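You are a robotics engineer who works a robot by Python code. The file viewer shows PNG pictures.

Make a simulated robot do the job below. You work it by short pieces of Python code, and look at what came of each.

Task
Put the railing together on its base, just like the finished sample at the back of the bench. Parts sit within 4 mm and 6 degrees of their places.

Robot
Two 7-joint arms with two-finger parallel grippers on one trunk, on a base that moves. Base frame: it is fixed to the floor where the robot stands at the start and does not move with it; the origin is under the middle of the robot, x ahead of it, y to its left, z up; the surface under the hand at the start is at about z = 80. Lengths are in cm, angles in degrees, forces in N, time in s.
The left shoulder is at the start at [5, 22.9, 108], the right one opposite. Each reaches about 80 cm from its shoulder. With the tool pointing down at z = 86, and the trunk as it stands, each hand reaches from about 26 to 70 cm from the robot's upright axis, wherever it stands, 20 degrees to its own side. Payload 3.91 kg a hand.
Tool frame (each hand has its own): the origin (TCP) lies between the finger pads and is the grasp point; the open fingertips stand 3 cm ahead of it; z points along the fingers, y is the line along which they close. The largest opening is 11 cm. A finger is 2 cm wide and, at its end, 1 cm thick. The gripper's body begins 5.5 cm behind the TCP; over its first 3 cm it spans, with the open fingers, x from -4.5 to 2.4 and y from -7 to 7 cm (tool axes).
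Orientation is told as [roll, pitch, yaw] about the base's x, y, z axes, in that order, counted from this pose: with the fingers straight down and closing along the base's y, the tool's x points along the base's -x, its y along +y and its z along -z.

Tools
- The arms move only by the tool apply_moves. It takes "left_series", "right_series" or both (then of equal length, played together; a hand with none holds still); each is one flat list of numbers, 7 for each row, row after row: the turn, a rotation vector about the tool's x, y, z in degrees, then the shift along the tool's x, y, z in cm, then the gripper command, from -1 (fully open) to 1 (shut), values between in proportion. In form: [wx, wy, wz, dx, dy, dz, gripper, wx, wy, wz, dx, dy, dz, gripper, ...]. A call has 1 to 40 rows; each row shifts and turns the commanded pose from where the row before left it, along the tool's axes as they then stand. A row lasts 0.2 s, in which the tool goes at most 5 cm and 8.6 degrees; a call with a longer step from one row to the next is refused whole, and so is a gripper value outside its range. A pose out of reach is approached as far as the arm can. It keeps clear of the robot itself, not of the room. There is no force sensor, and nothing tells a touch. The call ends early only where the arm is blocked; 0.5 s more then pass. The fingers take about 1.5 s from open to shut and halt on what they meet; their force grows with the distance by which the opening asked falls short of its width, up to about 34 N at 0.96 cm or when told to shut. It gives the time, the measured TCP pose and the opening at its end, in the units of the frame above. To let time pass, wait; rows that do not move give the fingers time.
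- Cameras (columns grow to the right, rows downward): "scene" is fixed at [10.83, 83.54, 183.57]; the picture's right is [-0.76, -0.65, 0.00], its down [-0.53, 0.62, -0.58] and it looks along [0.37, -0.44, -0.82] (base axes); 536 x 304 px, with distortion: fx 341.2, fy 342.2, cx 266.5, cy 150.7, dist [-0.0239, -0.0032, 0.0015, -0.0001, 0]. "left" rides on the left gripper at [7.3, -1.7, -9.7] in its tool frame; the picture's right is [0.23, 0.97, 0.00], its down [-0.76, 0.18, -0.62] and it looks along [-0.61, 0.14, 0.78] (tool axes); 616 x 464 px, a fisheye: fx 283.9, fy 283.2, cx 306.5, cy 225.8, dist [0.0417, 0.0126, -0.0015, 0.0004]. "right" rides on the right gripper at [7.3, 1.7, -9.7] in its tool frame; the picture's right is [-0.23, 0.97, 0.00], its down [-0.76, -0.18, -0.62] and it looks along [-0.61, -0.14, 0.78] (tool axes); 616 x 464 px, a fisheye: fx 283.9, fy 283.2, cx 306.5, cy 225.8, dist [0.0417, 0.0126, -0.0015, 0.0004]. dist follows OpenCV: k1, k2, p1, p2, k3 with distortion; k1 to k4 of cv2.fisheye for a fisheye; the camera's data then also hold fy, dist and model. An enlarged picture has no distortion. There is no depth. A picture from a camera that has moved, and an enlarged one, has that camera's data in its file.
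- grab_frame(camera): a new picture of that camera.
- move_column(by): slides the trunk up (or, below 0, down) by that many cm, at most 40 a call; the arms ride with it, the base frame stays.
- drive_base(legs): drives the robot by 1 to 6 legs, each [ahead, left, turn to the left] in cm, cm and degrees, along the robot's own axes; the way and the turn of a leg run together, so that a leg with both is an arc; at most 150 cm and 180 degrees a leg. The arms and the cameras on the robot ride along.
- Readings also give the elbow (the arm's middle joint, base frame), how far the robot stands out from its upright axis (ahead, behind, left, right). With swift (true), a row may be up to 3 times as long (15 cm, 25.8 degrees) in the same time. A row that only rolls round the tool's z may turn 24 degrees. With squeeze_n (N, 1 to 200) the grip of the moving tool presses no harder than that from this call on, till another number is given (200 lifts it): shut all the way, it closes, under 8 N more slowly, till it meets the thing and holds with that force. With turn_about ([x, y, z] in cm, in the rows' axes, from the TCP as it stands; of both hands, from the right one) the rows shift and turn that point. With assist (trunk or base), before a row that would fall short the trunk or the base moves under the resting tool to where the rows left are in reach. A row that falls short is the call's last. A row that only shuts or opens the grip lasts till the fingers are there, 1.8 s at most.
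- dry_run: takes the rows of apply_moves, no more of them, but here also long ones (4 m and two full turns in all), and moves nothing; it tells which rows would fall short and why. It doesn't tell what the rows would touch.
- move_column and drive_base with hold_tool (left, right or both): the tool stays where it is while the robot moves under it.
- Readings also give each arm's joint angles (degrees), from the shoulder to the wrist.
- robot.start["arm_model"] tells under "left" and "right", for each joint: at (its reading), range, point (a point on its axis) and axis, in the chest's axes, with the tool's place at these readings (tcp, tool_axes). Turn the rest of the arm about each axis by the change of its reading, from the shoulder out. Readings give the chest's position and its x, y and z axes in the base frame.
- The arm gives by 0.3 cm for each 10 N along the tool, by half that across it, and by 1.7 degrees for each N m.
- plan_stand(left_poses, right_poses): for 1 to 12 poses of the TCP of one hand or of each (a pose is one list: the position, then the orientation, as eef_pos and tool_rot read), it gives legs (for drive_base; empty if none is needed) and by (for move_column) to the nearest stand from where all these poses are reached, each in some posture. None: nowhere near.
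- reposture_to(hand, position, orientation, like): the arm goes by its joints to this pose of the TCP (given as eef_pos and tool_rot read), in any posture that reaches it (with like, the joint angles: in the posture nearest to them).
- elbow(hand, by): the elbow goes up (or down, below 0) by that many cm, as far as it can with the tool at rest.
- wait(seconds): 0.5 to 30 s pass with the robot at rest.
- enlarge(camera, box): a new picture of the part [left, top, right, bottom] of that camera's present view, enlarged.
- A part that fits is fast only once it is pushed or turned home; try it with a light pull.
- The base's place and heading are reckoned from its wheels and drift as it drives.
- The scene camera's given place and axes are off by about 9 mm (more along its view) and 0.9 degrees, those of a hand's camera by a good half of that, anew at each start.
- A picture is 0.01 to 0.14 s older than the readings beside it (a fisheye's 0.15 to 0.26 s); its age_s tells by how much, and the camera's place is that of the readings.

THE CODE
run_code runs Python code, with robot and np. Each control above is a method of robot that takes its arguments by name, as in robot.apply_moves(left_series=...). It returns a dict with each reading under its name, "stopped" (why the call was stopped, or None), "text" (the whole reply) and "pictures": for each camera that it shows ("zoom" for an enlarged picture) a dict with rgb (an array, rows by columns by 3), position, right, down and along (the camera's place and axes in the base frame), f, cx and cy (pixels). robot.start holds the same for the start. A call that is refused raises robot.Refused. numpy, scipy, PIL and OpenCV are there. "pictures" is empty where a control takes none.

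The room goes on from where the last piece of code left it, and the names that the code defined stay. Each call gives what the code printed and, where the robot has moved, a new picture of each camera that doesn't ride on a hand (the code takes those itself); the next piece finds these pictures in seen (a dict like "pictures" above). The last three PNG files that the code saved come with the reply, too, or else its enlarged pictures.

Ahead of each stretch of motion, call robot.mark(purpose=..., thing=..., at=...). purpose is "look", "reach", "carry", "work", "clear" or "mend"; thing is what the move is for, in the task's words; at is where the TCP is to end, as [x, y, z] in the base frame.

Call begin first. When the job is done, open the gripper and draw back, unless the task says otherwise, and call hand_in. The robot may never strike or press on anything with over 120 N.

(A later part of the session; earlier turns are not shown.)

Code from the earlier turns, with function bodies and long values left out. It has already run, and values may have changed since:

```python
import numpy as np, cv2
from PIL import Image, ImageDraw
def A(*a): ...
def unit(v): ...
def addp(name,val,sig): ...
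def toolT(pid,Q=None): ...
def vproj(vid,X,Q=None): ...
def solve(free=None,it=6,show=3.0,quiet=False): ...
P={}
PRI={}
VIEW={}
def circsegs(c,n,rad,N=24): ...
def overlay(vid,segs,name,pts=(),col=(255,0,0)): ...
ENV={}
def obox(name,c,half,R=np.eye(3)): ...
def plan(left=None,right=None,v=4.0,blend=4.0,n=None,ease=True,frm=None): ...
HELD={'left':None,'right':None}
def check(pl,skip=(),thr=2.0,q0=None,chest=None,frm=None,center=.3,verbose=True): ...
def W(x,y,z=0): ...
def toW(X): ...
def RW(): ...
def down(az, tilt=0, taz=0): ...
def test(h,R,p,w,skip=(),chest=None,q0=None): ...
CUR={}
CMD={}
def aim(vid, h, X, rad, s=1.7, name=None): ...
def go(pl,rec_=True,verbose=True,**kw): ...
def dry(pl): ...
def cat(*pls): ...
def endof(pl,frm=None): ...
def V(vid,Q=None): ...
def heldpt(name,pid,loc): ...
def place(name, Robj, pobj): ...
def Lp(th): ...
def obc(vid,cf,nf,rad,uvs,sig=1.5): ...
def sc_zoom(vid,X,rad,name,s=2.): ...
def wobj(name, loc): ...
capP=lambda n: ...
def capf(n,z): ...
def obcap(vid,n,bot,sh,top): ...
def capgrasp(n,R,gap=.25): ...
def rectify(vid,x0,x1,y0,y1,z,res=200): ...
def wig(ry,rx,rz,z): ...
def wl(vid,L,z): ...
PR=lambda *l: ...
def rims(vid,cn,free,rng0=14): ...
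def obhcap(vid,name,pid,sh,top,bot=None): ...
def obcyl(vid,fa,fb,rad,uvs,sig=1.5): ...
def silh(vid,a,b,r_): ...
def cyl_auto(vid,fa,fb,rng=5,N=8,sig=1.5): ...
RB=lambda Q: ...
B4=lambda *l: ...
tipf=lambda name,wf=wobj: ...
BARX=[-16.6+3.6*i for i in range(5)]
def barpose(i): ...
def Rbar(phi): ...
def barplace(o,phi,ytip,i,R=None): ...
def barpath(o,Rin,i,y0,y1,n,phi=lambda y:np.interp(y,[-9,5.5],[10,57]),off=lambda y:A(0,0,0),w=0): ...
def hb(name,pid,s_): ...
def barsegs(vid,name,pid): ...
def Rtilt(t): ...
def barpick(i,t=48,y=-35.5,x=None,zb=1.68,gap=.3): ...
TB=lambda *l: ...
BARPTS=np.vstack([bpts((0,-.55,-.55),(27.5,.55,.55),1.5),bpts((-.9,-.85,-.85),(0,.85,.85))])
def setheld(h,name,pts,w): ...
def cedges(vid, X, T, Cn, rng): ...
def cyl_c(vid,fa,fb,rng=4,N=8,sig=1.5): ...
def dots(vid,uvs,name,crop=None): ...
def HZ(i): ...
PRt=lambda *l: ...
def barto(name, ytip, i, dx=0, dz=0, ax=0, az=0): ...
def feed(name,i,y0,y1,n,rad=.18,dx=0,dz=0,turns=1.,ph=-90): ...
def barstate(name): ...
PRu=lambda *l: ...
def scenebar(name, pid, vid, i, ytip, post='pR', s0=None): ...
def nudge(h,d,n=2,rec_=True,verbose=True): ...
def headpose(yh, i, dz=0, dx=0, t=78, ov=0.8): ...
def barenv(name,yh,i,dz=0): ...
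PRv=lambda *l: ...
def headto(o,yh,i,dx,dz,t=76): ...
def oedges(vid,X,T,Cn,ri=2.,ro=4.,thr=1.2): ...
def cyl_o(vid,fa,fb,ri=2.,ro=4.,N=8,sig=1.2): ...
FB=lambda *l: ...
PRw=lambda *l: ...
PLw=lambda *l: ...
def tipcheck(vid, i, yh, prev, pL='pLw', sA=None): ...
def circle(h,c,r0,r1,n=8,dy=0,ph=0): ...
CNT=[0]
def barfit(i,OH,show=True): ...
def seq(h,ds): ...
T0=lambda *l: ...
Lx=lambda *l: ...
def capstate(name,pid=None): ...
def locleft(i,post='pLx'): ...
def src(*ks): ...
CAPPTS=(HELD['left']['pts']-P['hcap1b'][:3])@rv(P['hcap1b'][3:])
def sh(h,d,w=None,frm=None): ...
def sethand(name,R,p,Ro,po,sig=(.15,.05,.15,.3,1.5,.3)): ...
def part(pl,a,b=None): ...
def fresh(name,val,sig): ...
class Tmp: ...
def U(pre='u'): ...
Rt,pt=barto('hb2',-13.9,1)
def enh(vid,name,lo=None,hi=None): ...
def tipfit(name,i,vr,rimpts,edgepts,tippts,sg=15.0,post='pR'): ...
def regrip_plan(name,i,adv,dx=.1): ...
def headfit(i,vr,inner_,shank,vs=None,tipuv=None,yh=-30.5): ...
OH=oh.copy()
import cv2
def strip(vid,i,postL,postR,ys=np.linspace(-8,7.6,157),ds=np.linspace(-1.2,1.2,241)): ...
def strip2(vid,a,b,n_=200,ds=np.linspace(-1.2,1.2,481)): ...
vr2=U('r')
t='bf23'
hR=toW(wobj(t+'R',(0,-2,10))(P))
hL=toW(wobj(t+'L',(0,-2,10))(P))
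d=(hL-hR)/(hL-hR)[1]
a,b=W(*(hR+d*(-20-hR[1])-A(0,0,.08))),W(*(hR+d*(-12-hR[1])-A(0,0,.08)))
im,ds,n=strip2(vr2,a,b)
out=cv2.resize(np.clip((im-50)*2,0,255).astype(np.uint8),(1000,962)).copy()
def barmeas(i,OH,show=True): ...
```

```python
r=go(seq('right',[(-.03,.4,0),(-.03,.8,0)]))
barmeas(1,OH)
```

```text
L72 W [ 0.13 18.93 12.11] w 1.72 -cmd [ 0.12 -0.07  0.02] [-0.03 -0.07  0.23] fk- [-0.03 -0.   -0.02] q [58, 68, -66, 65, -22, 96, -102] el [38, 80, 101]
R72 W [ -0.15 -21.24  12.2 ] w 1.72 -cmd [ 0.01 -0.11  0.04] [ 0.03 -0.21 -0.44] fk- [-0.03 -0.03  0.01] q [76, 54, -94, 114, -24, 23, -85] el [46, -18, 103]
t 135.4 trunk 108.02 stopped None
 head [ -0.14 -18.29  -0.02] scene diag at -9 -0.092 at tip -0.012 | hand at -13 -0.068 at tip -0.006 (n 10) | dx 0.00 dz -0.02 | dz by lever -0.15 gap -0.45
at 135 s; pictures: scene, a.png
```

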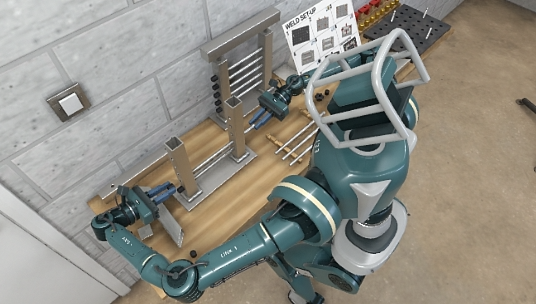

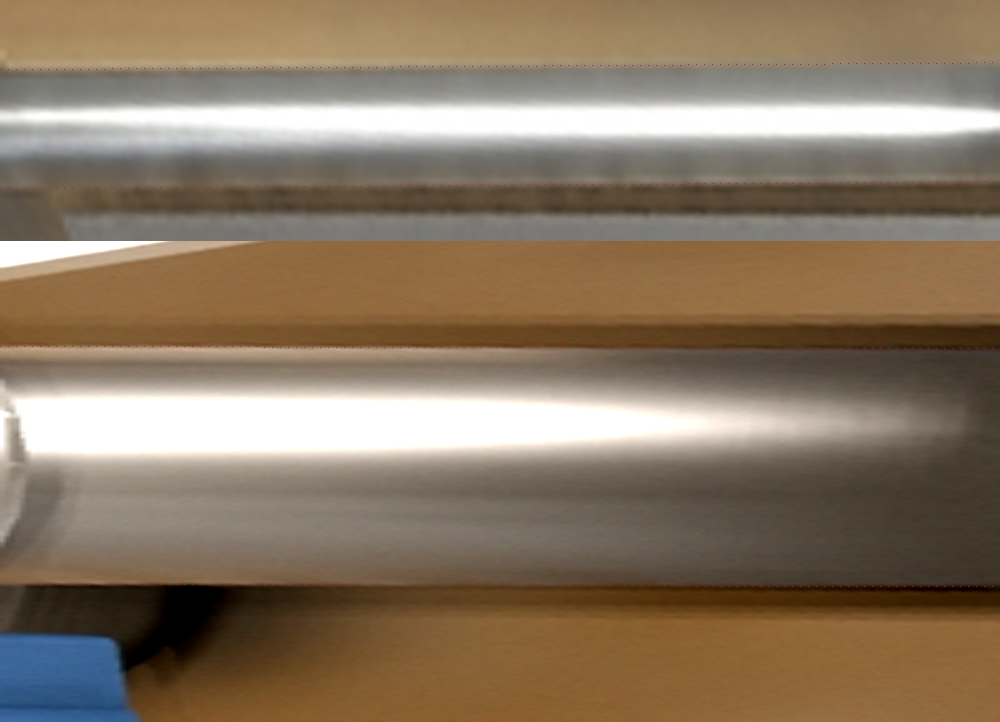

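```python
def headcmd(OH): R,p,w=CMD['right'];return toW(p+R@OH)
hc=headcmd(OH);print(hc)
Rh,ph=headto(OH,-14.55,1,hc[0]+.08,hc[2]-HZ(1),t=86)
pl=plan(right=[(Rh,ph,0.)],n=4);check(pl,thr=1.5)
r=go(pl)
vl=U('l');aim(vl,'left',[W(0,13.5,HZ(1)),W(0,17,HZ(1))],45,1.5,'a.png')
```

```text
[ -0.2  -18.15  11.44]
rows 4 ikerr {'right': 0.0} self 30.2 ('held', 'finger', 3)
  near: []
  right q end [59.0, 47.0, -81.0, 110.0, -21.0, 23.0, -95.0] margin [99.0, 70.0, 56.0, 31.0, 141.0, 92.0, 77.0] elbow [46.0, -15.0, 97.0]
L73 W [ 0.14 18.91 12.13] w 1.72 -cmd [ 0.12 -0.09  0.04] [-0.03 -0.09  0.24] fk- [-0.02 -0.03 -0.  ] q [58, 68, -66, 66, -22, 96, -102] el [39, 80, 101]
R73 W [ -0.13 -17.68  11.78] w 1.7 -cmd [-0.05 -0.06  0.16] [-0.03 -0.23 -0.3 ] fk- [ 0.06 -0.02 -0.01] q [62, 48, -83, 110, -16, 22, -99] el [47, -15, 98]
t 136.6 trunk 107.97 stopped None
at 137 s; pictures: scene, a.png
```

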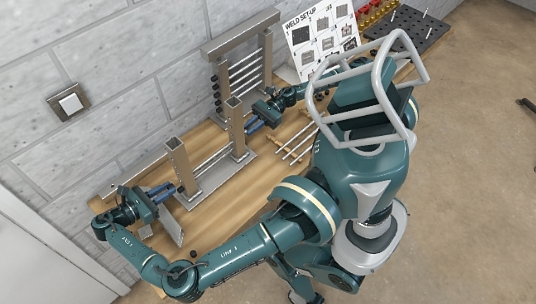

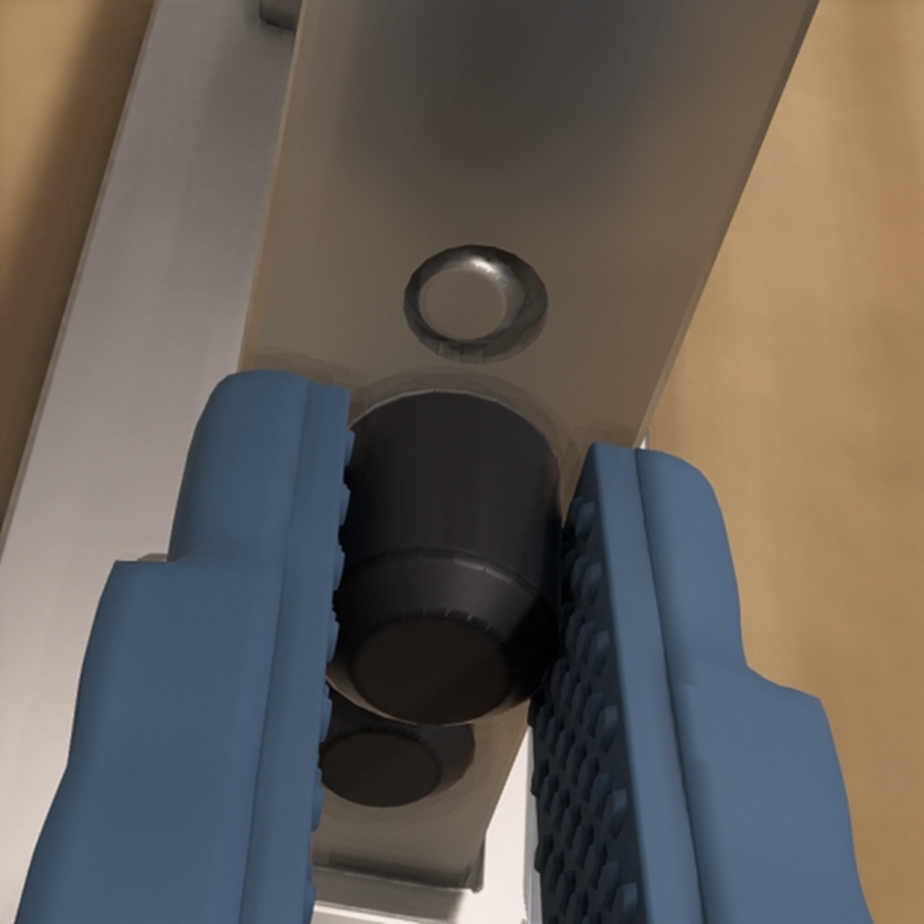

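```python
r=go(seq('right',[(0,1.,-.05),(0,1.85,-.05)]))
vl=U('l');aim(vl,'left',[W(0,13.5,HZ(1)),W(0,17,HZ(1))],35,1.5,'a.png')
vr=U('r');aim(vr,'right',[W(0,-13.4,HZ(1))],50,1.,'b.png')
```

```text
L74 W [ 0.14 18.85 12.16] w 1.72 -cmd [ 0.12 -0.14  0.07] [-0.01 -0.12  0.15] fk- [-0.02  0.02 -0.03] q [58, 68, -66, 66, -22, 96, -102] el [39, 80, 101]
R74 W [ -0.08 -16.15  11.77] w 1.7 -cmd [-0.02 -0.39  0.19] [ 0.02 -0.14 -0.03] fk- [ 0.02  0.07 -0.02] q [62, 45, -84, 109, -17, 21, -98] el [48, -14, 97]
t 137.4 trunk 107.98 stopped None
at 137 s; pictures: scene, a.png, b.png
```

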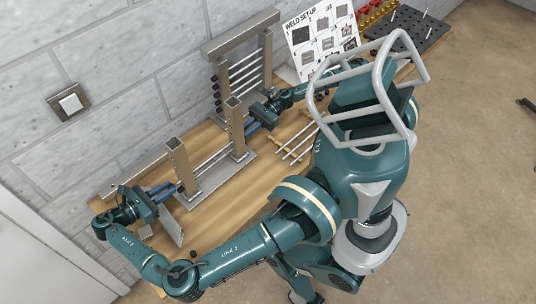

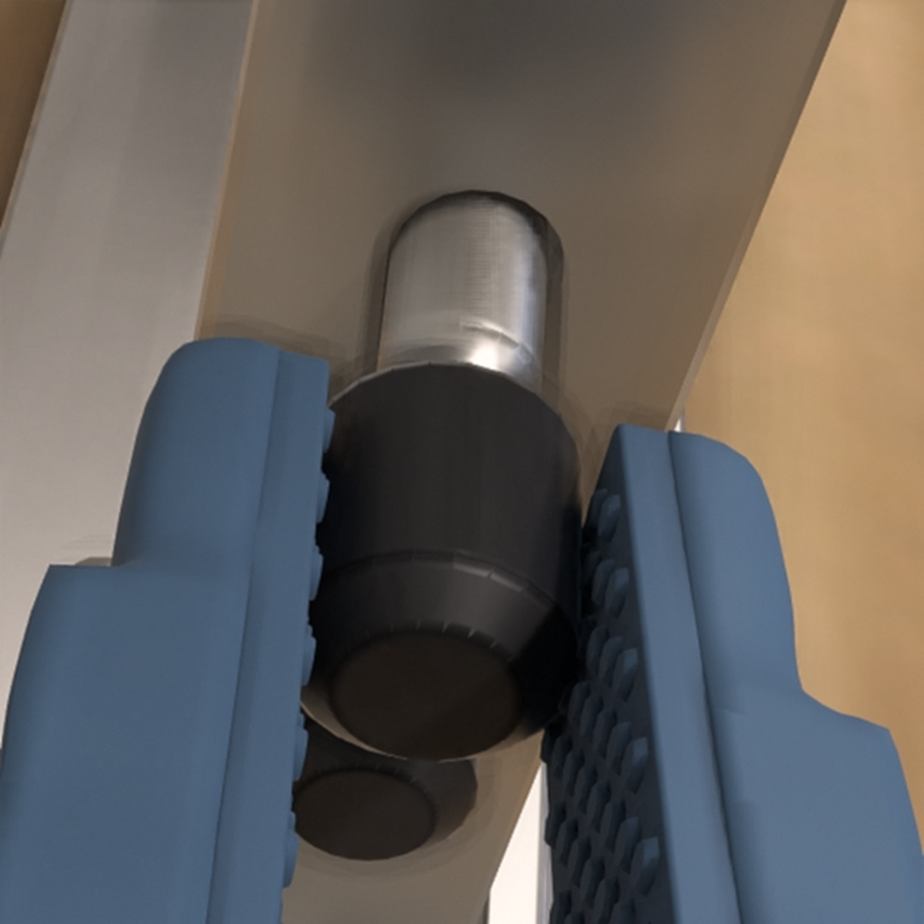

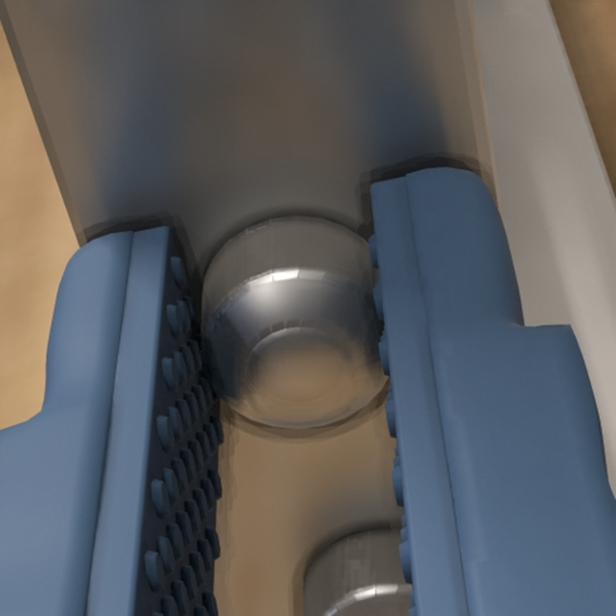

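```python
def capfit(name,i,vl,mouth,sh_,top,edges_,hole):
    pid=CUR['left'];pn=U('p');tn=U('t');L_=lambda *l:wobj(pn,l)
    with Tmp():
        addp(pn,P['pL'].copy(),A(.06,.08,.02,.15,.1,.5));addp(tn,[0,-.085],A(.06,.015));fr=[name,pn,tn,'pose_'+pid]
        T=lambda y:(lambda Q:L_(Q[tn][0],y,6+4*i+Q[tn][1])(Q))
        obhcap(vl,name,pid,sh_,top,mouth)
        if edges_: obcyl(vl,T(2),T(3.5),RB,edges_,2.5)
        if hole: obc(vl,L_(0,2,6+4*i),L_(0,3,6+4*i),lambda Q:Q['rhole'][0],hole,2.5)
        solve(free=fr,quiet=True)
        if i<4:
            v2=U('l');aim(v2,'left',[W(0,13,HZ(i+1))],30,1.);rims(v2,[(L_(0,2,10+4*i),L_(0,3,10+4*i))],fr,8)
        m=toW(heldpt(name,pid,(0,0,0))(P));t_=toW(T(3.62)(P));b=toW(heldpt(name,pid,(0,0,-10))(P))
        print('inhand',np.round(P[name],2),'mouth',np.round(m,2),'tip',np.round(t_,2),'mouth-tip',np.round(m-t_,2),'axis',np.round(np.degrees((m-b)/10)[[0,2]],1),'pose',np.round(P['pose_'+pid][:3],2))
        f=lambda z:heldpt(name,pid,(0,0,-z))(P);n=f(1)-f(0)
        overlay(vl,circsegs(f(0),n,P['dcap'][0])+circsegs(f(P['dcap'][2]),n,P['dcap'][0])+circsegs(f(P['hcap'][0]),n,P['dcap'][1])+silh(vl,T(2)(P),T(3.5)(P),.59)+circsegs(L_(0,2,6+4*i)(P),RW()[:,1],P['rhole'][0]),'a.png')
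    return m-t_
print(PRI['hcap2'])
e=capfit('hcap2',1,vl,[(333,404),(370,376),(410,364),(455,363),(500,374),(540,398),(570,430)],[(325,575),(365,557),(410,551),(460,553),(500,569),(540,592),(568,622)],[(333,695),(350,655),(390,634),(430,630),(470,638),(505,665),(520,700),(500,740),(435,760),(370,745)],[(388,270),(380,360),(546,270),(542,380)],[(392,240),(420,205),(470,190),(515,198),(548,222),(563,255)])
```

```text
(array([ 0.079,  0.   ,  3.445,  0.132, 12.128, -0.089]), array([0.15, 0.05, 0.15, 0.3 , 1.5 , 0.3 ]))
inhand [ 0.13 -0.    3.29  0.06 11.74 -0.08] mouth [ 0.16 15.61 11.54] tip [ 0.05 14.61 11.33] mouth-tip [0.12 1.   0.21] axis [ 0.1 -0.4] pose [ 0.02  0.   -0.05]
at 137 s; pictures: a.png
```

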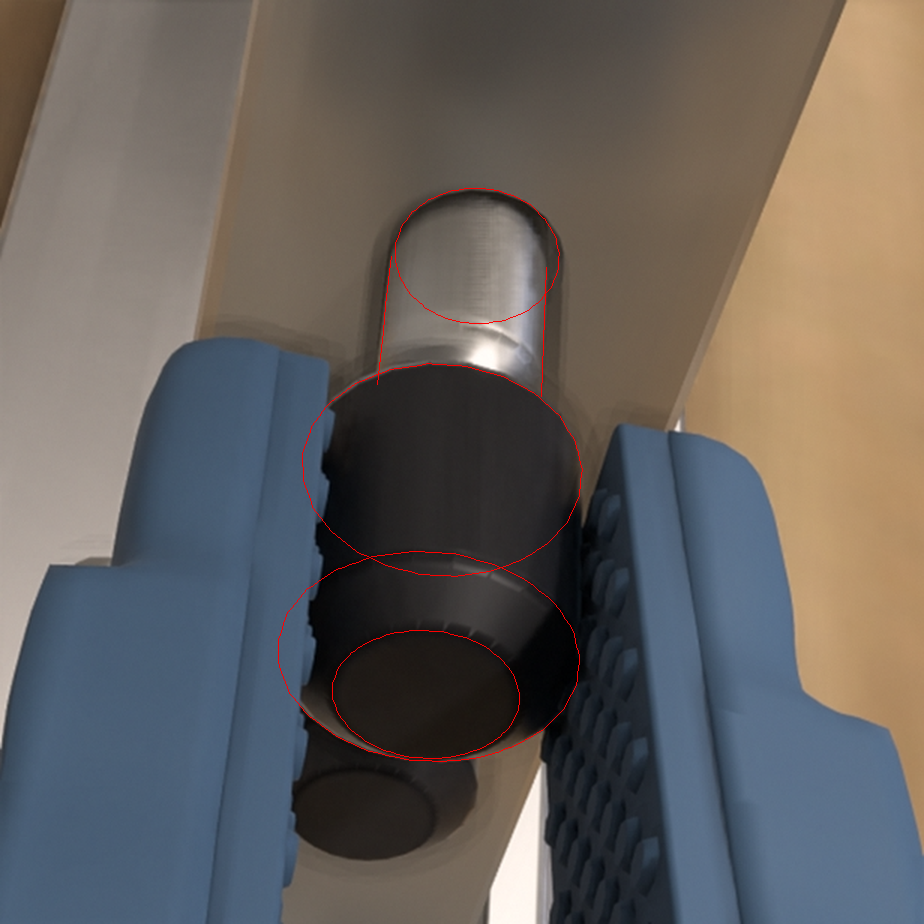

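```python
robot.mark(purpose='work',thing='second cap onto the bar',at=list(CMD['left'][1]+RW()@A(-.12,-2.5,-.21)))
r=go(seq('left',[(-.12,-.55,-.21),(-.12,-1.05,-.21),(-.12,-1.55,-.21)]))
capstate('hcap2')
aim(U('l'),'left',[W(0,14.5,HZ(1))],60,1.,'a.png')
```

```text
L75 W [ 0.   17.33 11.85] w 1.72 -cmd [ 0.11 -0.11 -0.02] [-0.01 -0.14  0.26] fk- [-0.03  0.03 -0.04] q [57, 68, -66, 69, -21, 93, -101] el [38, 81, 101]
R75 W [ -0.09 -16.15  11.78] w 1.7 -cmd [-0.03 -0.38  0.2 ] [ 0.02 -0.12  0.1 ] fk- [-0.01  0.06 -0.01] q [62, 45, -84, 109, -17, 21, -98] el [48, -14, 97]
t 139.0 trunk 108.0 stopped None
cap mouth [ 0.014 14.084 11.286] axis [  0.2 -57.3  -0.4]
at 139 s; pictures: scene, a.png
```

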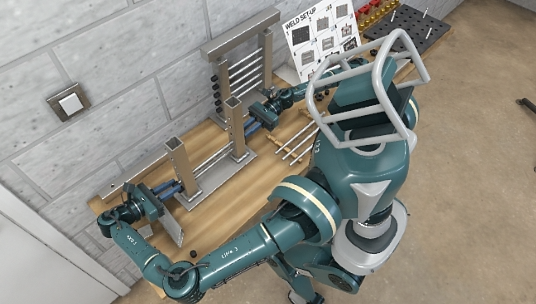

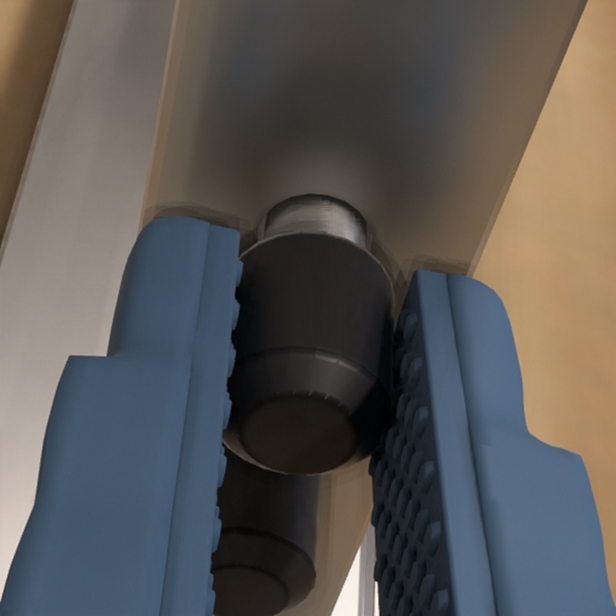

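```python
def caphome(name,d=1.6):
    r=go(seq('left',[(0,-.6,0),(0,-1.15,0),(0,-d,0)]));m=capstate(name)
    r=go(seq('left',[(0,.5,0),(0,.95,0)]));m2=capstate(name);print('moved on pull %.2f'%(m2-m)[1]);return (m2-m)[1]
caphome('hcap2')
aim(U('l'),'left',[W(0,14,HZ(1))],60,1.,'a.png')
```

```text
L76 W [-0.07 16.42 11.89] w 1.72 -cmd [0.09 0.58 0.01] [ 0.13 -0.09  0.39] fk- [-0.   -0.04 -0.01] q [57, 69, -66, 72, -22, 91, -101] el [38, 81, 101]
R76 W [ -0.04 -16.26  11.73] w 1.7 -cmd [ 0.01 -0.49  0.15] [-0.   -0.12  0.14] fk- [ 0.01 -0.03 -0.02] q [62, 45, -84, 109, -17, 21, -98] el [48, -14, 98]
t 139.8 trunk 107.97 stopped None
cap mouth [-0.052 13.174 11.318] axis [  0.3 -57.3  -0.5]
L77 W [-0.03 16.61 11.87] w 1.72 -cmd [ 0.07 -0.18 -0.01] [-0.03 -0.08  0.12] fk- [-0.02  0.04  0.03] q [57, 68, -65, 71, -21, 92, -101] el [38, 80, 101]
R77 W [ -0.08 -16.11  11.79] w 1.7 -cmd [-0.01 -0.35  0.21] [-0.05 -0.16  0.13] fk- [ 0.    0.03 -0.04] q [63, 45, -84, 109, -17, 21, -98] el [48, -14, 98]
t 140.5 trunk 107.99 stopped None
cap mouth [-0.024 13.368 11.305] axis [  0.  -57.3  -0.4]
moved on pull 0.19
at 141 s; pictures: scene, a.png
```

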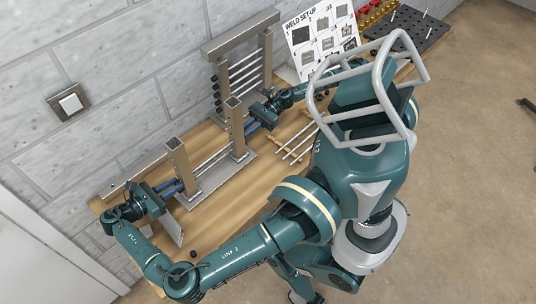

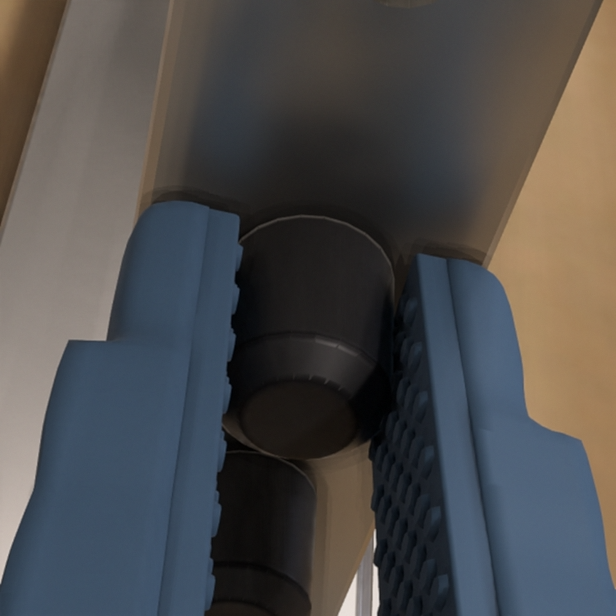

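```python
r=go(seq('left',[(0,.32,0)]));capstate('hcap2')
aim(U('l'),'left',[W(0,14,HZ(1))],60,1.,'a.png')
```

```text
L78 W [-0.11 17.1  11.86] w 1.72 -cmd [ 0.01 -0.01 -0.02] [-0.02 -0.11  0.19] fk- [0.05 0.   0.  ] q [57, 68, -65, 70, -22, 92, -101] el [38, 81, 101]
R78 W [ -0.08 -16.11  11.8 ] w 1.7 -cmd [-0.02 -0.35  0.22] [-0.01 -0.13  0.13] fk- [-0.01  0.03 -0.03] q [62, 45, -84, 109, -17, 21, -98] el [48, -14, 97]
t 141.2 trunk 108.0 stopped None
cap mouth [-0.1   13.849 11.292] axis [  0.1 -57.3  -0.4]
at 141 s; pictures: scene, a.png
```

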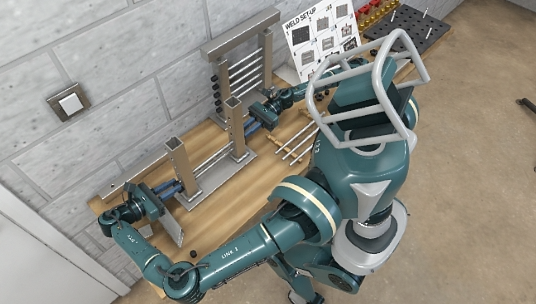

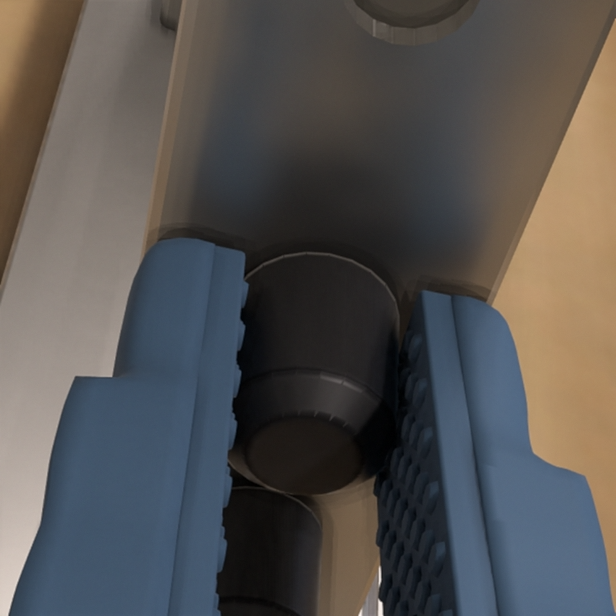

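```python
pl={**seq('left',[(0,-.7,0),(0,-1.2,0),(0,-1.65,0)]),**seq('right',[(0,0,0),(0,.25,0),(0,.45,0)])}
r=go(pl);capstate('hcap2')
aim(U('l'),'left',[W(0,14,HZ(1))],60,1.,'a.png')
```

```text
L79 W [-0.05 16.46 11.94] w 1.72 -cmd [0.14 1.   0.06] [0.45 0.01 0.5 ] fk- [ 0.03 -0.05  0.01] q [56, 69, -65, 72, -22, 90, -100] el [37, 81, 102]
R79 W [  0.05 -16.13  11.69] w 1.74 -cmd [ 0.07 -0.82  0.11] [-0.05 -0.26  0.04] fk- [-0.03  0.06 -0.03] q [62, 45, -84, 109, -17, 21, -98] el [48, -14, 97]
t 142.1 trunk 107.94 stopped None
cap mouth [-0.027 13.222 11.35 ] axis [  0.4 -57.3  -0.8]
at 142 s; pictures: scene, a.png
```

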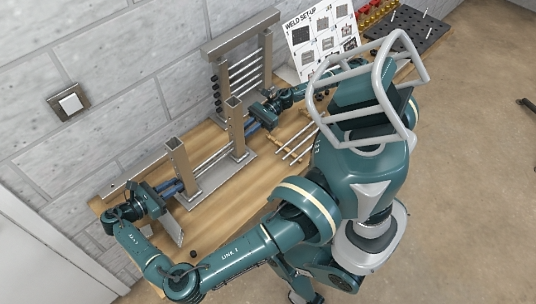

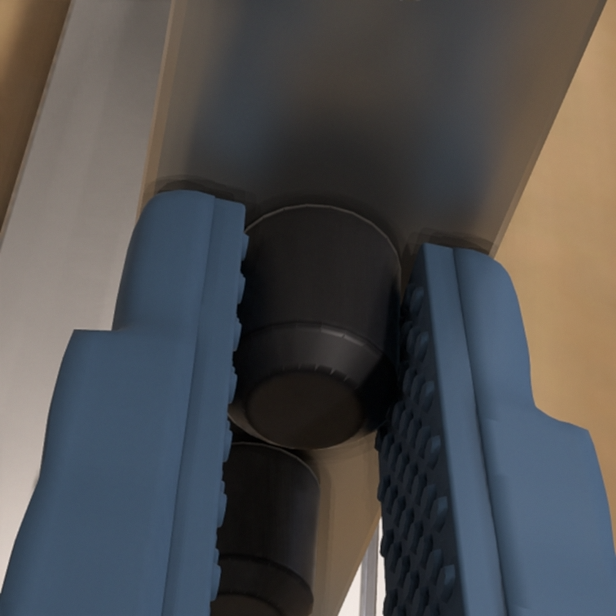

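```python
sc_zoom(U('s'),[W(0,14,HZ(1)),W(0,14,HZ(0))],12,'a.png')
v_=U('r');aim(v_,'right',[W(0,-13.4,HZ(1))],50,1.5);enh(v_,'b.png',40,150)
v_=U('l');aim(v_,'left',[W(0,13.4,HZ(1))],50,1.5);enh(v_,'c.png',15,110)
```

```text
at 142 s; pictures: a.png, b.png, c.png
```

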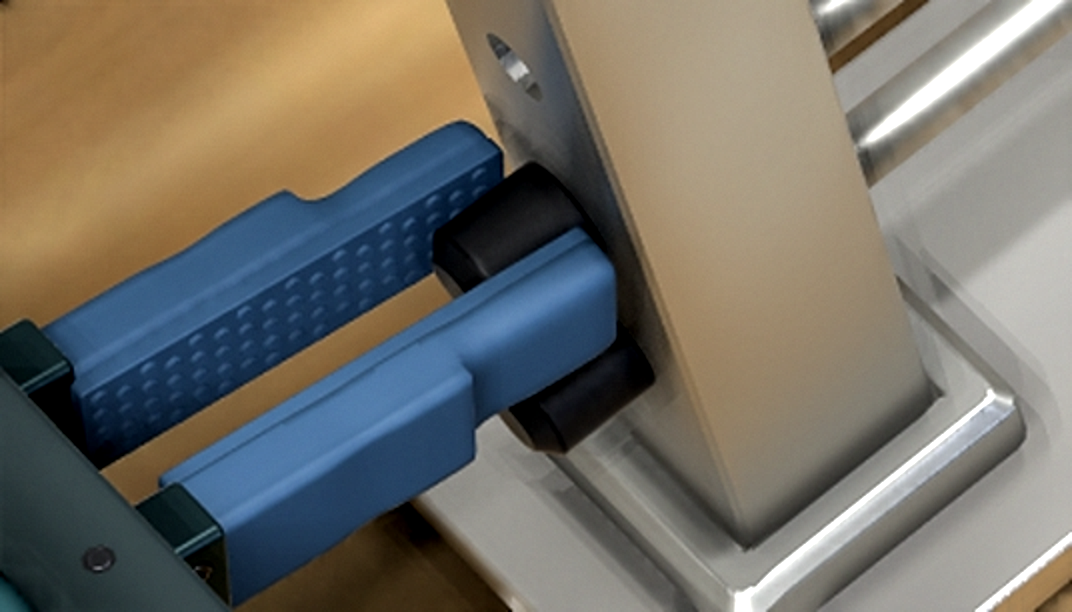

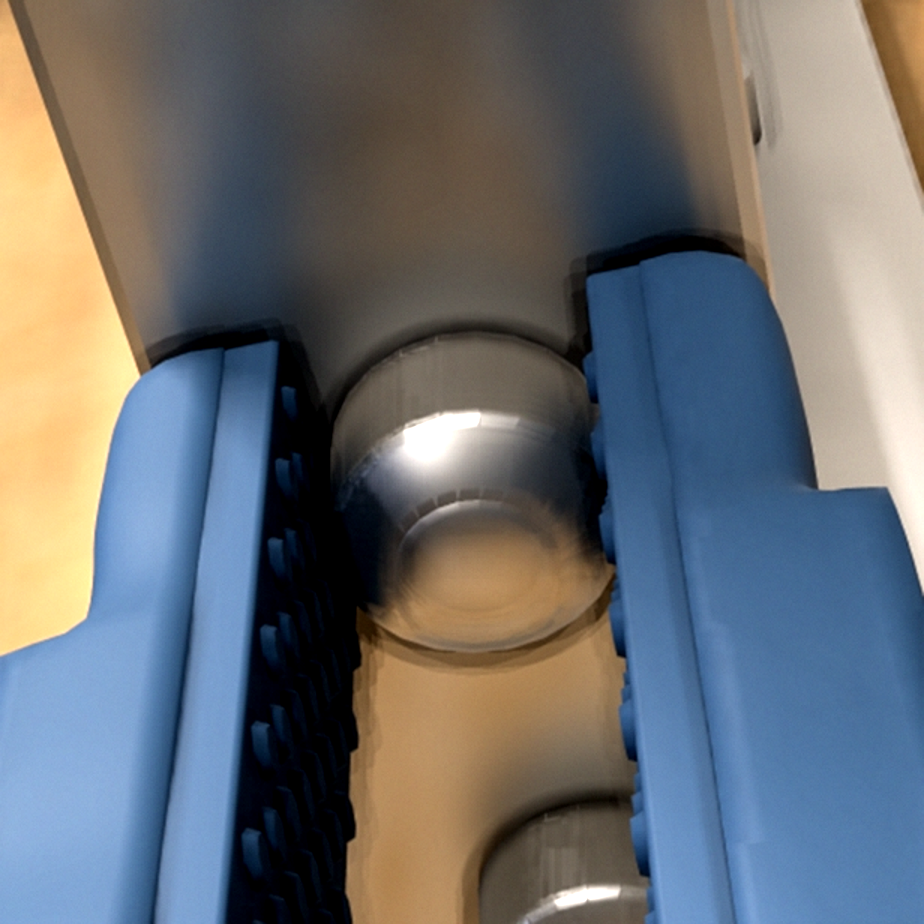

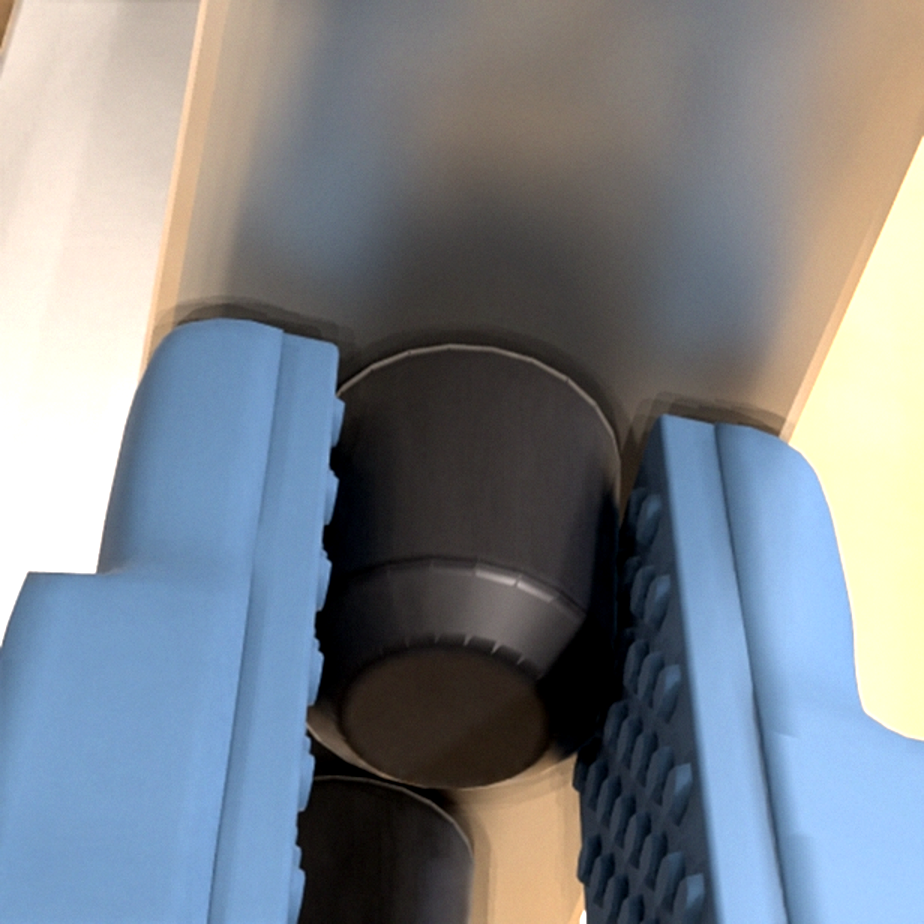

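```python
def ringY(vid,uvs,x,z,rad,y0):
    nm=U('y')
    with Tmp():
        addp(nm,[x,y0,z],A(.15,1,.01));obc(vid,lambda Q:W(*Q[nm]),lambda Q:W(*(Q[nm]+A(0,1,0))),rad,uvs,2);solve(free=[nm],quiet=True)
    return np.round(P[nm],2)
vr=[k for k in VIEW if k.startswith('rZ')][-1];vl=v_
print('head2',ringY(vr,[(335,425),(365,375),(405,345),(445,333),(490,333),(535,345),(575,365)],0,HZ(1)-.07,.879,-13),'head1',ringY(vr,[(482,885),(500,848),(540,817),(580,803),(620,800)],0,HZ(0)-.07,.879,-13))
print('cap2',ringY(vl,[(342,390),(370,368),(410,350),(450,345),(490,348),(530,360),(570,380),(600,408)],0,HZ(1)-.1,.951,13),'cap1',ringY(vl,[(318,779),(345,777),(385,785),(420,798),(455,825),(470,850)],0,HZ(0)-.1,.951,13))
pl={**seq('left',[(0,.7,0),(0,1.15,0),(0,1.5,0)]),**seq('right',[(0,-.3,0),(0,-.6,0),(0,-.6,0)])}
r=go(pl);capstate('hcap2')
```

```text
head2 [  0.06 -13.11  11.37] head1 [  0.2  -13.12   7.37]
cap2 [-0.05 13.17 11.34] cap1 [-0.04 13.19  7.34]
L80 W [ 0.01 16.49 11.98] w 1.72 -cmd [ 0.09 -0.47  0.1 ] [0.08 0.01 0.08] fk- [-0.01  0.1  -0.02] q [56, 68, -65, 71, -22, 92, -100] el [38, 81, 101]
R80 W [ -0.03 -15.96  11.77] w 1.69 -cmd [ 0.05 -0.05  0.19] [ 0.01 -0.2  -0.12] fk- [-0.03  0.07 -0.01] q [62, 45, -84, 109, -17, 21, -98] el [48, -14, 97]
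t 143.0 trunk 107.97 stopped None
cap mouth [ 0.011 13.249 11.411] axis [  0.  -57.3  -0.5]
at 143 s; pictures: scene
```

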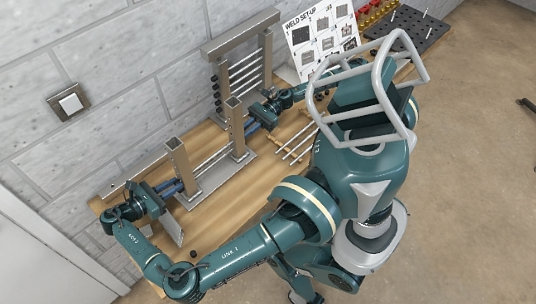

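```python
HELD['left']=None;HELD['right']=None
barenv('barB',-13.05,1);obox('capB',W(0,14.1,HZ(1)),(.95,1,.95),RW())
print(toW(capP('capL3')))
for az,t,taz in ((270,0,90),(270,-10,90),(300,0,0),(330,0,0),(300,10,120),(330,10,150),(270,10,90)):
    Rc=RW()@down(az,t,taz);pc=capgrasp('capL3',Rc);print(az,t,np.round(toW(pc),2),end=' ');test('left',Rc,pc,3.4,skip=('capL3',))
R_,p_=barpick(2,50,-33.5);test('right',R_,p_,2.6,skip=('bar2',))
```

```text
[-17.28   23.673   0.   ]
270 0 [-17.28  23.67   3.25] left marg 16 [48.0, 103.0, -66.0, 128.0, -93.0, 71.0, -68.0] [23.0, 83.0, 112.0] [(0.2, ('table', 'finger')), (1.1, ('mitreL', 'finger')), (4.8, ('mitreL', 'body')), (8.8, ('table', 'body'))]
270 -10 [-17.28  24.09   3.37] left marg 22 [48.0, 105.0, -67.0, 122.0, -80.0, 67.0, -80.0] [22.0, 83.0, 113.0] [(0.3, ('table', 'finger')), (1.1, ('mitreL', 'finger')), (4.6, ('mitreL', 'body')), (8.4, ('table', 'body'))]
300 0 [-17.28  23.67   3.25] left marg 16 [44.0, 104.0, -63.0, 128.0, -93.0, 70.0, -38.0] [23.0, 83.0, 113.0] [(0.2, ('table', 'finger')), (1.1, ('mitreL', 'finger')), (4.8, ('mitreL', 'body')), (8.4, ('mitreL', 'cam'))]
330 0 [-17.28  23.67   3.25] left marg 16 [37.0, 105.0, -57.0, 128.0, -92.0, 68.0, -8.0] [24.0, 83.0, 114.0] [(0.2, ('table', 'finger')), (2.0, ('mitreL', 'finger')), (4.8, ('mitreL', 'body')), (7.7, ('mitreL', 'cam'))]
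300 10 [-17.07  23.31   3.37] left marg 15 [47.0, 96.0, -63.0, 129.0, -101.0, 84.0, -29.0] [26.0, 83.0, 110.0] [(0.3, ('table', 'finger')), (0.8, ('mitreL', 'finger')), (4.4, ('mitreL', 'body')), (6.9, ('postL', 'cam'))]
330 10 [-16.92  23.46   3.37] left marg 19 [44.0, 95.0, -59.0, 125.0, -96.0, 86.0, -3.0] [27.0, 83.0, 109.0] [(0.3, ('table', 'finger')), (1.5, ('mitreL', 'finger')), (4.4, ('mitreL', 'body')), (6.3, ('capB', 'cam'))]
270 10 [-17.28  23.26   3.37] left marg 11 [48.0, 100.0, -65.0, 133.0, -105.0, 79.0, -57.0] [24.0, 83.0, 111.0] [(0.3, ('table', 'finger')), (1.0, ('mitreL', 'finger')), (4.6, ('mitreL', 'body')), (8.4, ('table', 'body'))]
right marg 13 [72.0, 80.0, -100.0, 131.0, -67.0, 34.0, -60.0] [34.0, -24.0, 105.0] [(0.2, ('bar1', 'finger')), (0.3, ('table', 'finger')), (1.6, ('bar1', 'body')), (2.2, ('strip1', 'body'))]
at 143 s; pictures: none, as the robot has not moved
```

```python
Rc=RW()@down(310,5,130);pc=capgrasp('capL3',Rc)
Rb,pb=barpick(2,50,-33.5)
rel={'left':[sh('left',(0,-.4,0),3.1)]*3,'right':[sh('right',(0,-.1,0),2.7)]*3}
f=endof(rel)
pl=plan(left=[sh('left',(0,4,.5),frm=f),(RW()@down(290,-35,110),W(-9,25,14),3.1),(Rc,pc-Rc[:,2]*5,3.1)],
        right=[sh('right',(0,-4,.2),frm=f),(Rtilt(62),W(-6,-29,10.5),2.6),(Rb,pb+A(0,0,3.3),2.6)],frm=f)
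pl=cat(rel,pl);print(len(pl['left']));check(pl,thr=2.5);dry(pl)
```

```text
19
rows 19 ikerr {'left': 0.0, 'right': 0.0} self 26.4 ('finger', 'finger', 0)
  near: ['r postR-finger -0.0@0', 'r barBh-finger 0.4@0', 'l postL-finger 0.4@0', 'l capB-finger 0.5@0', 'r barB-finger 0.7@0', 'l barB-finger 0.8@0', 'r bar2-finger 1.4@18', 'r bar1-finger 1.4@18', 'l mitreL-finger 1.9@17', 'l capA-finger 2.0@0', 'r barAh-finger 2.1@0', 'l barA-finger 2.4@0']
  left q end [50.0, 101.0, -56.0, 129.0, -90.0, 86.0, -25.0] margin [108.0, 44.0, 82.0, 15.0, 74.0, 19.0, 71.0] elbow [24.0, 83.0, 112.0]
  right q end [77.0, 82.0, -99.0, 133.0, -65.0, 38.0, -56.0] margin [88.0, 65.0, 46.0, 11.0, 99.0, 77.0, 74.0] elbow [33.0, -24.0, 106.0]
dry: every row is in reach
at 143 s; pictures: scene
```

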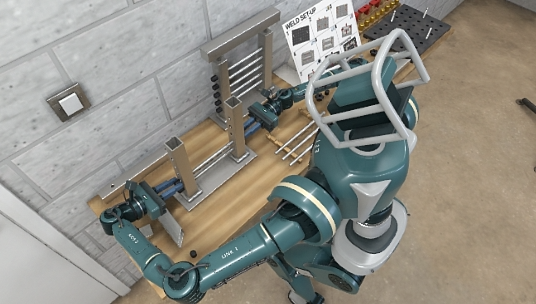

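```python
robot.mark(purpose='clear',thing='second bar and its cap',at=list(pl['right'][5][1]))
go(part(pl,0,3),rec_=False)
robot.mark(purpose='reach',thing='third bar and third cap',at=list(pb))
r=go(part(pl,3))
vl=U('l');aim(vl,'left',[capP('capL3'),capP('capL3')+A(0,0,2)],45,1.5,'a.png')
vr=U('r');aim(vr,'right',[W(BARX[2],-20.6,1.68),W(BARX[2],-33,1.68)],25,1.5)
overlay(vr,silh(vr,W(BARX[2],-48.4,1.68),W(BARX[2],-20.7,1.68),.59)+circsegs(W(BARX[2],-20.75,1.68),RW()[:,1],.44),'b.png')
```

```text
L81 W [-16.91  23.07   8.2 ] w 3.15 -cmd [-0.05 -0.11 -0.1 ] [ 0.06 -0.18  0.1 ] fk- [-0.02  0.06 -0.01] q [54, 101, -59, 129, -90, 87, -24] el [23, 83, 111]
R81 W [ -9.43 -34.99   6.22] w 2.71 -cmd [-0.03  0.03 -0.04] [-0.02 -0.17  0.11] fk- [-0.06  0.01 -0.02] q [97, 81, -120, 134, -62, 35, -58] el [34, -24, 108]
t 148.2 trunk 107.89 stopped None
at 148 s; pictures: scene, a.png, b.png
```

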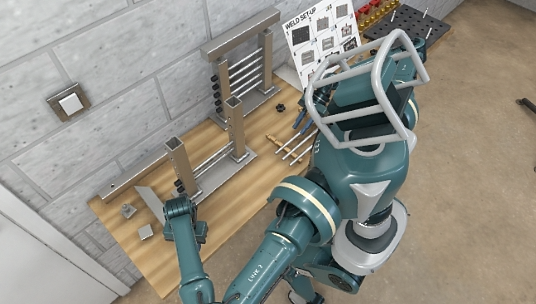

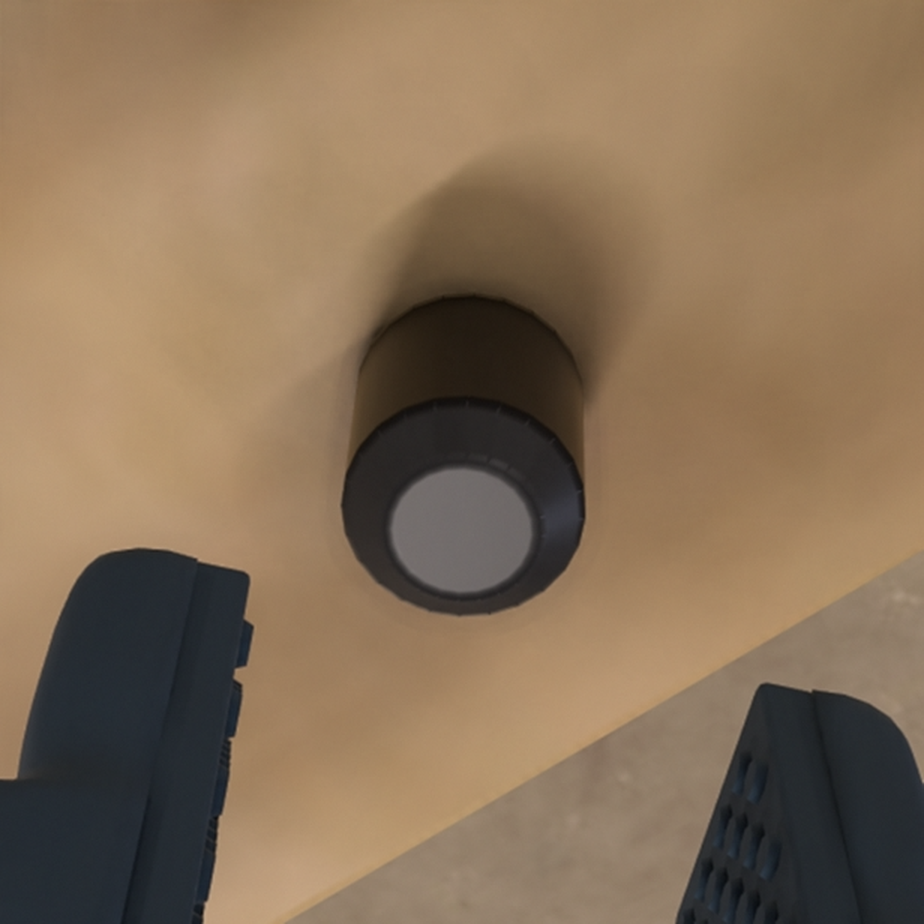

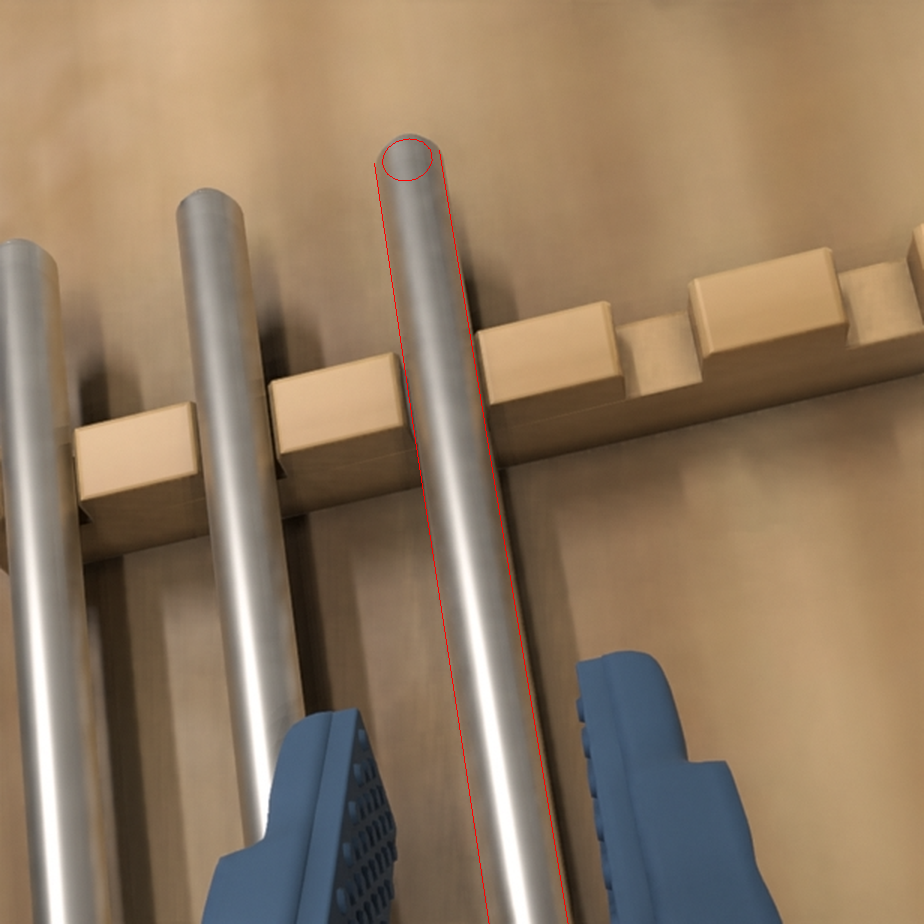

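```python
ENTRY=(Rt.copy(),toW(pt)+A(.1,.45,-.40)-A(0,0,HZ(1)));print(ENTRY[1])
def capfix(n,vl,bot,sh_,top):
    fresh(n+'f',P[n].copy(),(.5,.5))
    with Tmp():
        obcap(vl,n+'f',bot,sh_,top);solve(free=[n+'f','pose_'+VIEW[vl]['pid']],quiet=True)
    print(n,'moved',np.round(P[n+'f']-P[n],2),np.round(toW(capP(n+'f')),2));P[n]=P[n+'f'].copy()
capfix('capL3',vl,[(362,362),(400,318),(445,296),(500,300),(550,328),(580,375)],[(342,500),(365,440),(410,407),(465,397),(530,415),(572,458),(585,510),(565,570),(520,603),(465,615),(400,597),(358,558)],[(388,527),(410,482),(460,465),(510,480),(536,528),(515,577),(465,595),(412,577)])
pc=capgrasp('capL3',Rc,gap=.35)
pl=plan(left=[(Rc,pc,3.1)],right=[(Rb,pb,2.6)],n=4)
r=go(pl,rec_=False)
r=go({h:[(CMD[h][0],CMD[h][1],0.)] for h in CMD})
Rl,pl_=toolT(CUR['left']);sethand('hcap3',Rl,pl_,RW()@down(310),capP('capL3'));P['hcap3'][1]=0;PRI['hcap3'][0][1]=0
fresh('hb3',P['hb2'].copy(),(.2,.02,.2,.01,1.5,.3))
print(np.round(P['hcap3'],2))
setheld('left','hcap3',CAPPTS,1.75);setheld('right','hb3',BARPTS,1.12)
for k in('bar2','head2','capL3'): ENV.pop(k,None)
Rt,pt=ENTRY[0],W(*(ENTRY[1]+A(0,-.15,HZ(2))))
Rl,pl_=place('hcap3',Lp(90),W(-.1,15.6,HZ(2)-.15))
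pl=plan(left=[sh('left',(0,0,5)),(RW()@down(285,-40,105),W(-7,25,16),0),(Rl,pl_+RW()@A(0,3,0),0),(Rl,pl_,0)],
        right=[sh('right',(0,0,4.5)),(Rt,pt+RW()@A(-.5,-4,0),0),(Rt,pt,0)])
print(len(pl['left']));check(pl,thr=2.);dry(pl)
```

```text
[  0.095 -27.564   0.995]
capL3 moved [ 0.1  -0.13] [-17.17  23.55   0.  ]
L82 W [-17.02  23.31   3.5 ] w 1.72 -cmd [ 0.   -0.08  0.08] [-0.02 -0.18  0.07] fk- [-0.01 -0.03 -0.03] q [49, 99, -65, 128, -97, 78, -23] el [24, 83, 111]
R82 W [ -9.42 -35.02   2.98] w 1.18 -cmd [-0.02 -0.    0.02] [-0.05 -0.2   0.13] fk- [ 0.01 -0.01  0.  ] q [93, 78, -123, 131, -62, 30, -64] el [35, -23, 108]
t 150.3 trunk 108.25 stopped None
[ 0.02  0.    3.51 -0.13  4.88  0.08]
18
rows 18 ikerr {'left': 0.0, 'right': 0.0} self 29.6 ('held', 'held', 17)
  near: ['r strip1-held -0.1@0', 'r strip2-held 0.2@0', 'r table-finger 0.8@0', 'r bar1-finger 0.9@0', 'r postR-held 0.9@17', 'l table-held 1.3@0', 'r table-held 1.4@0', 'l mitreL-finger 1.7@0', 'l table-finger 1.7@0', 'r head1-held 1.9@0']
  left q end [54.0, 67.0, -58.0, 65.0, -17.0, 99.0, -98.0] margin [112.0, 45.0, 84.0, 16.0, 69.0, 13.0, 74.0] elbow [38.0, 80.0, 101.0]
  right q end [88.0, 60.0, -86.0, 118.0, -62.0, 49.0, -38.0] margin [80.0, 66.0, 28.0, 11.0, 100.0, 65.0, 109.0] elbow [44.0, -19.0, 108.0]
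dry: every row is in reach
at 150 s; pictures: scene
```

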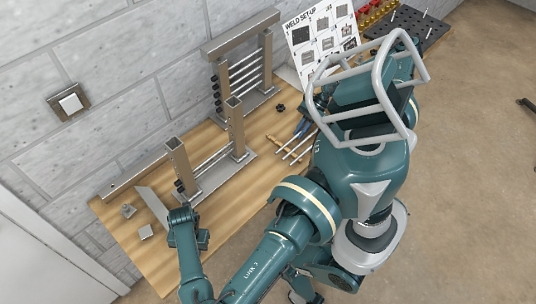

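```python
pt=pt+RW()@A(0,-.15,-.07)
pl=plan(left=[sh('left',(0,0,5)),(RW()@down(285,-40,105),W(-7,25,16),0),(Rl,pl_+RW()@A(0,3,0),0),(Rl,pl_,0)],
        right=[sh('right',(0,0,4.5)),(Rt,pt+RW()@A(-.5,-4,0),0),(Rt,pt,0)])
robot.mark(purpose='carry',thing='third bar to its hole, third cap',at=list(pt))
r=go(pl)
barstate('hb3')
vr=U('r');aim(vr,'right',[W(0,-13,HZ(2)),W(0,-15.5,HZ(2))],38,1.5);enh(vr,'c.png',55,135)
```

```text
L83 W [-0.08 19.07 15.33] w 1.72 -cmd [ 0.02 -0.03 -0.24] [-0.18 -0.08  0.05] fk- [ 0.02 -0.05  0.01] q [56, 68, -61, 66, -16, 98, -98] el [38, 80, 101]
R83 W [  0.05 -27.87  16.32] w 1.12 -cmd [-0.05 -0.   -0.05] [-0.06 -0.21  0.17] fk- [-0.04  0.05 -0.03] q [109, 59, -111, 118, -49, 40, -47] el [44, -19, 113]
t 154.4 trunk 107.94 stopped None
tip [  0.012 -13.802  15.264] head [  0.082 -41.582  15.105]
at 154 s; pictures: scene, c.png
```

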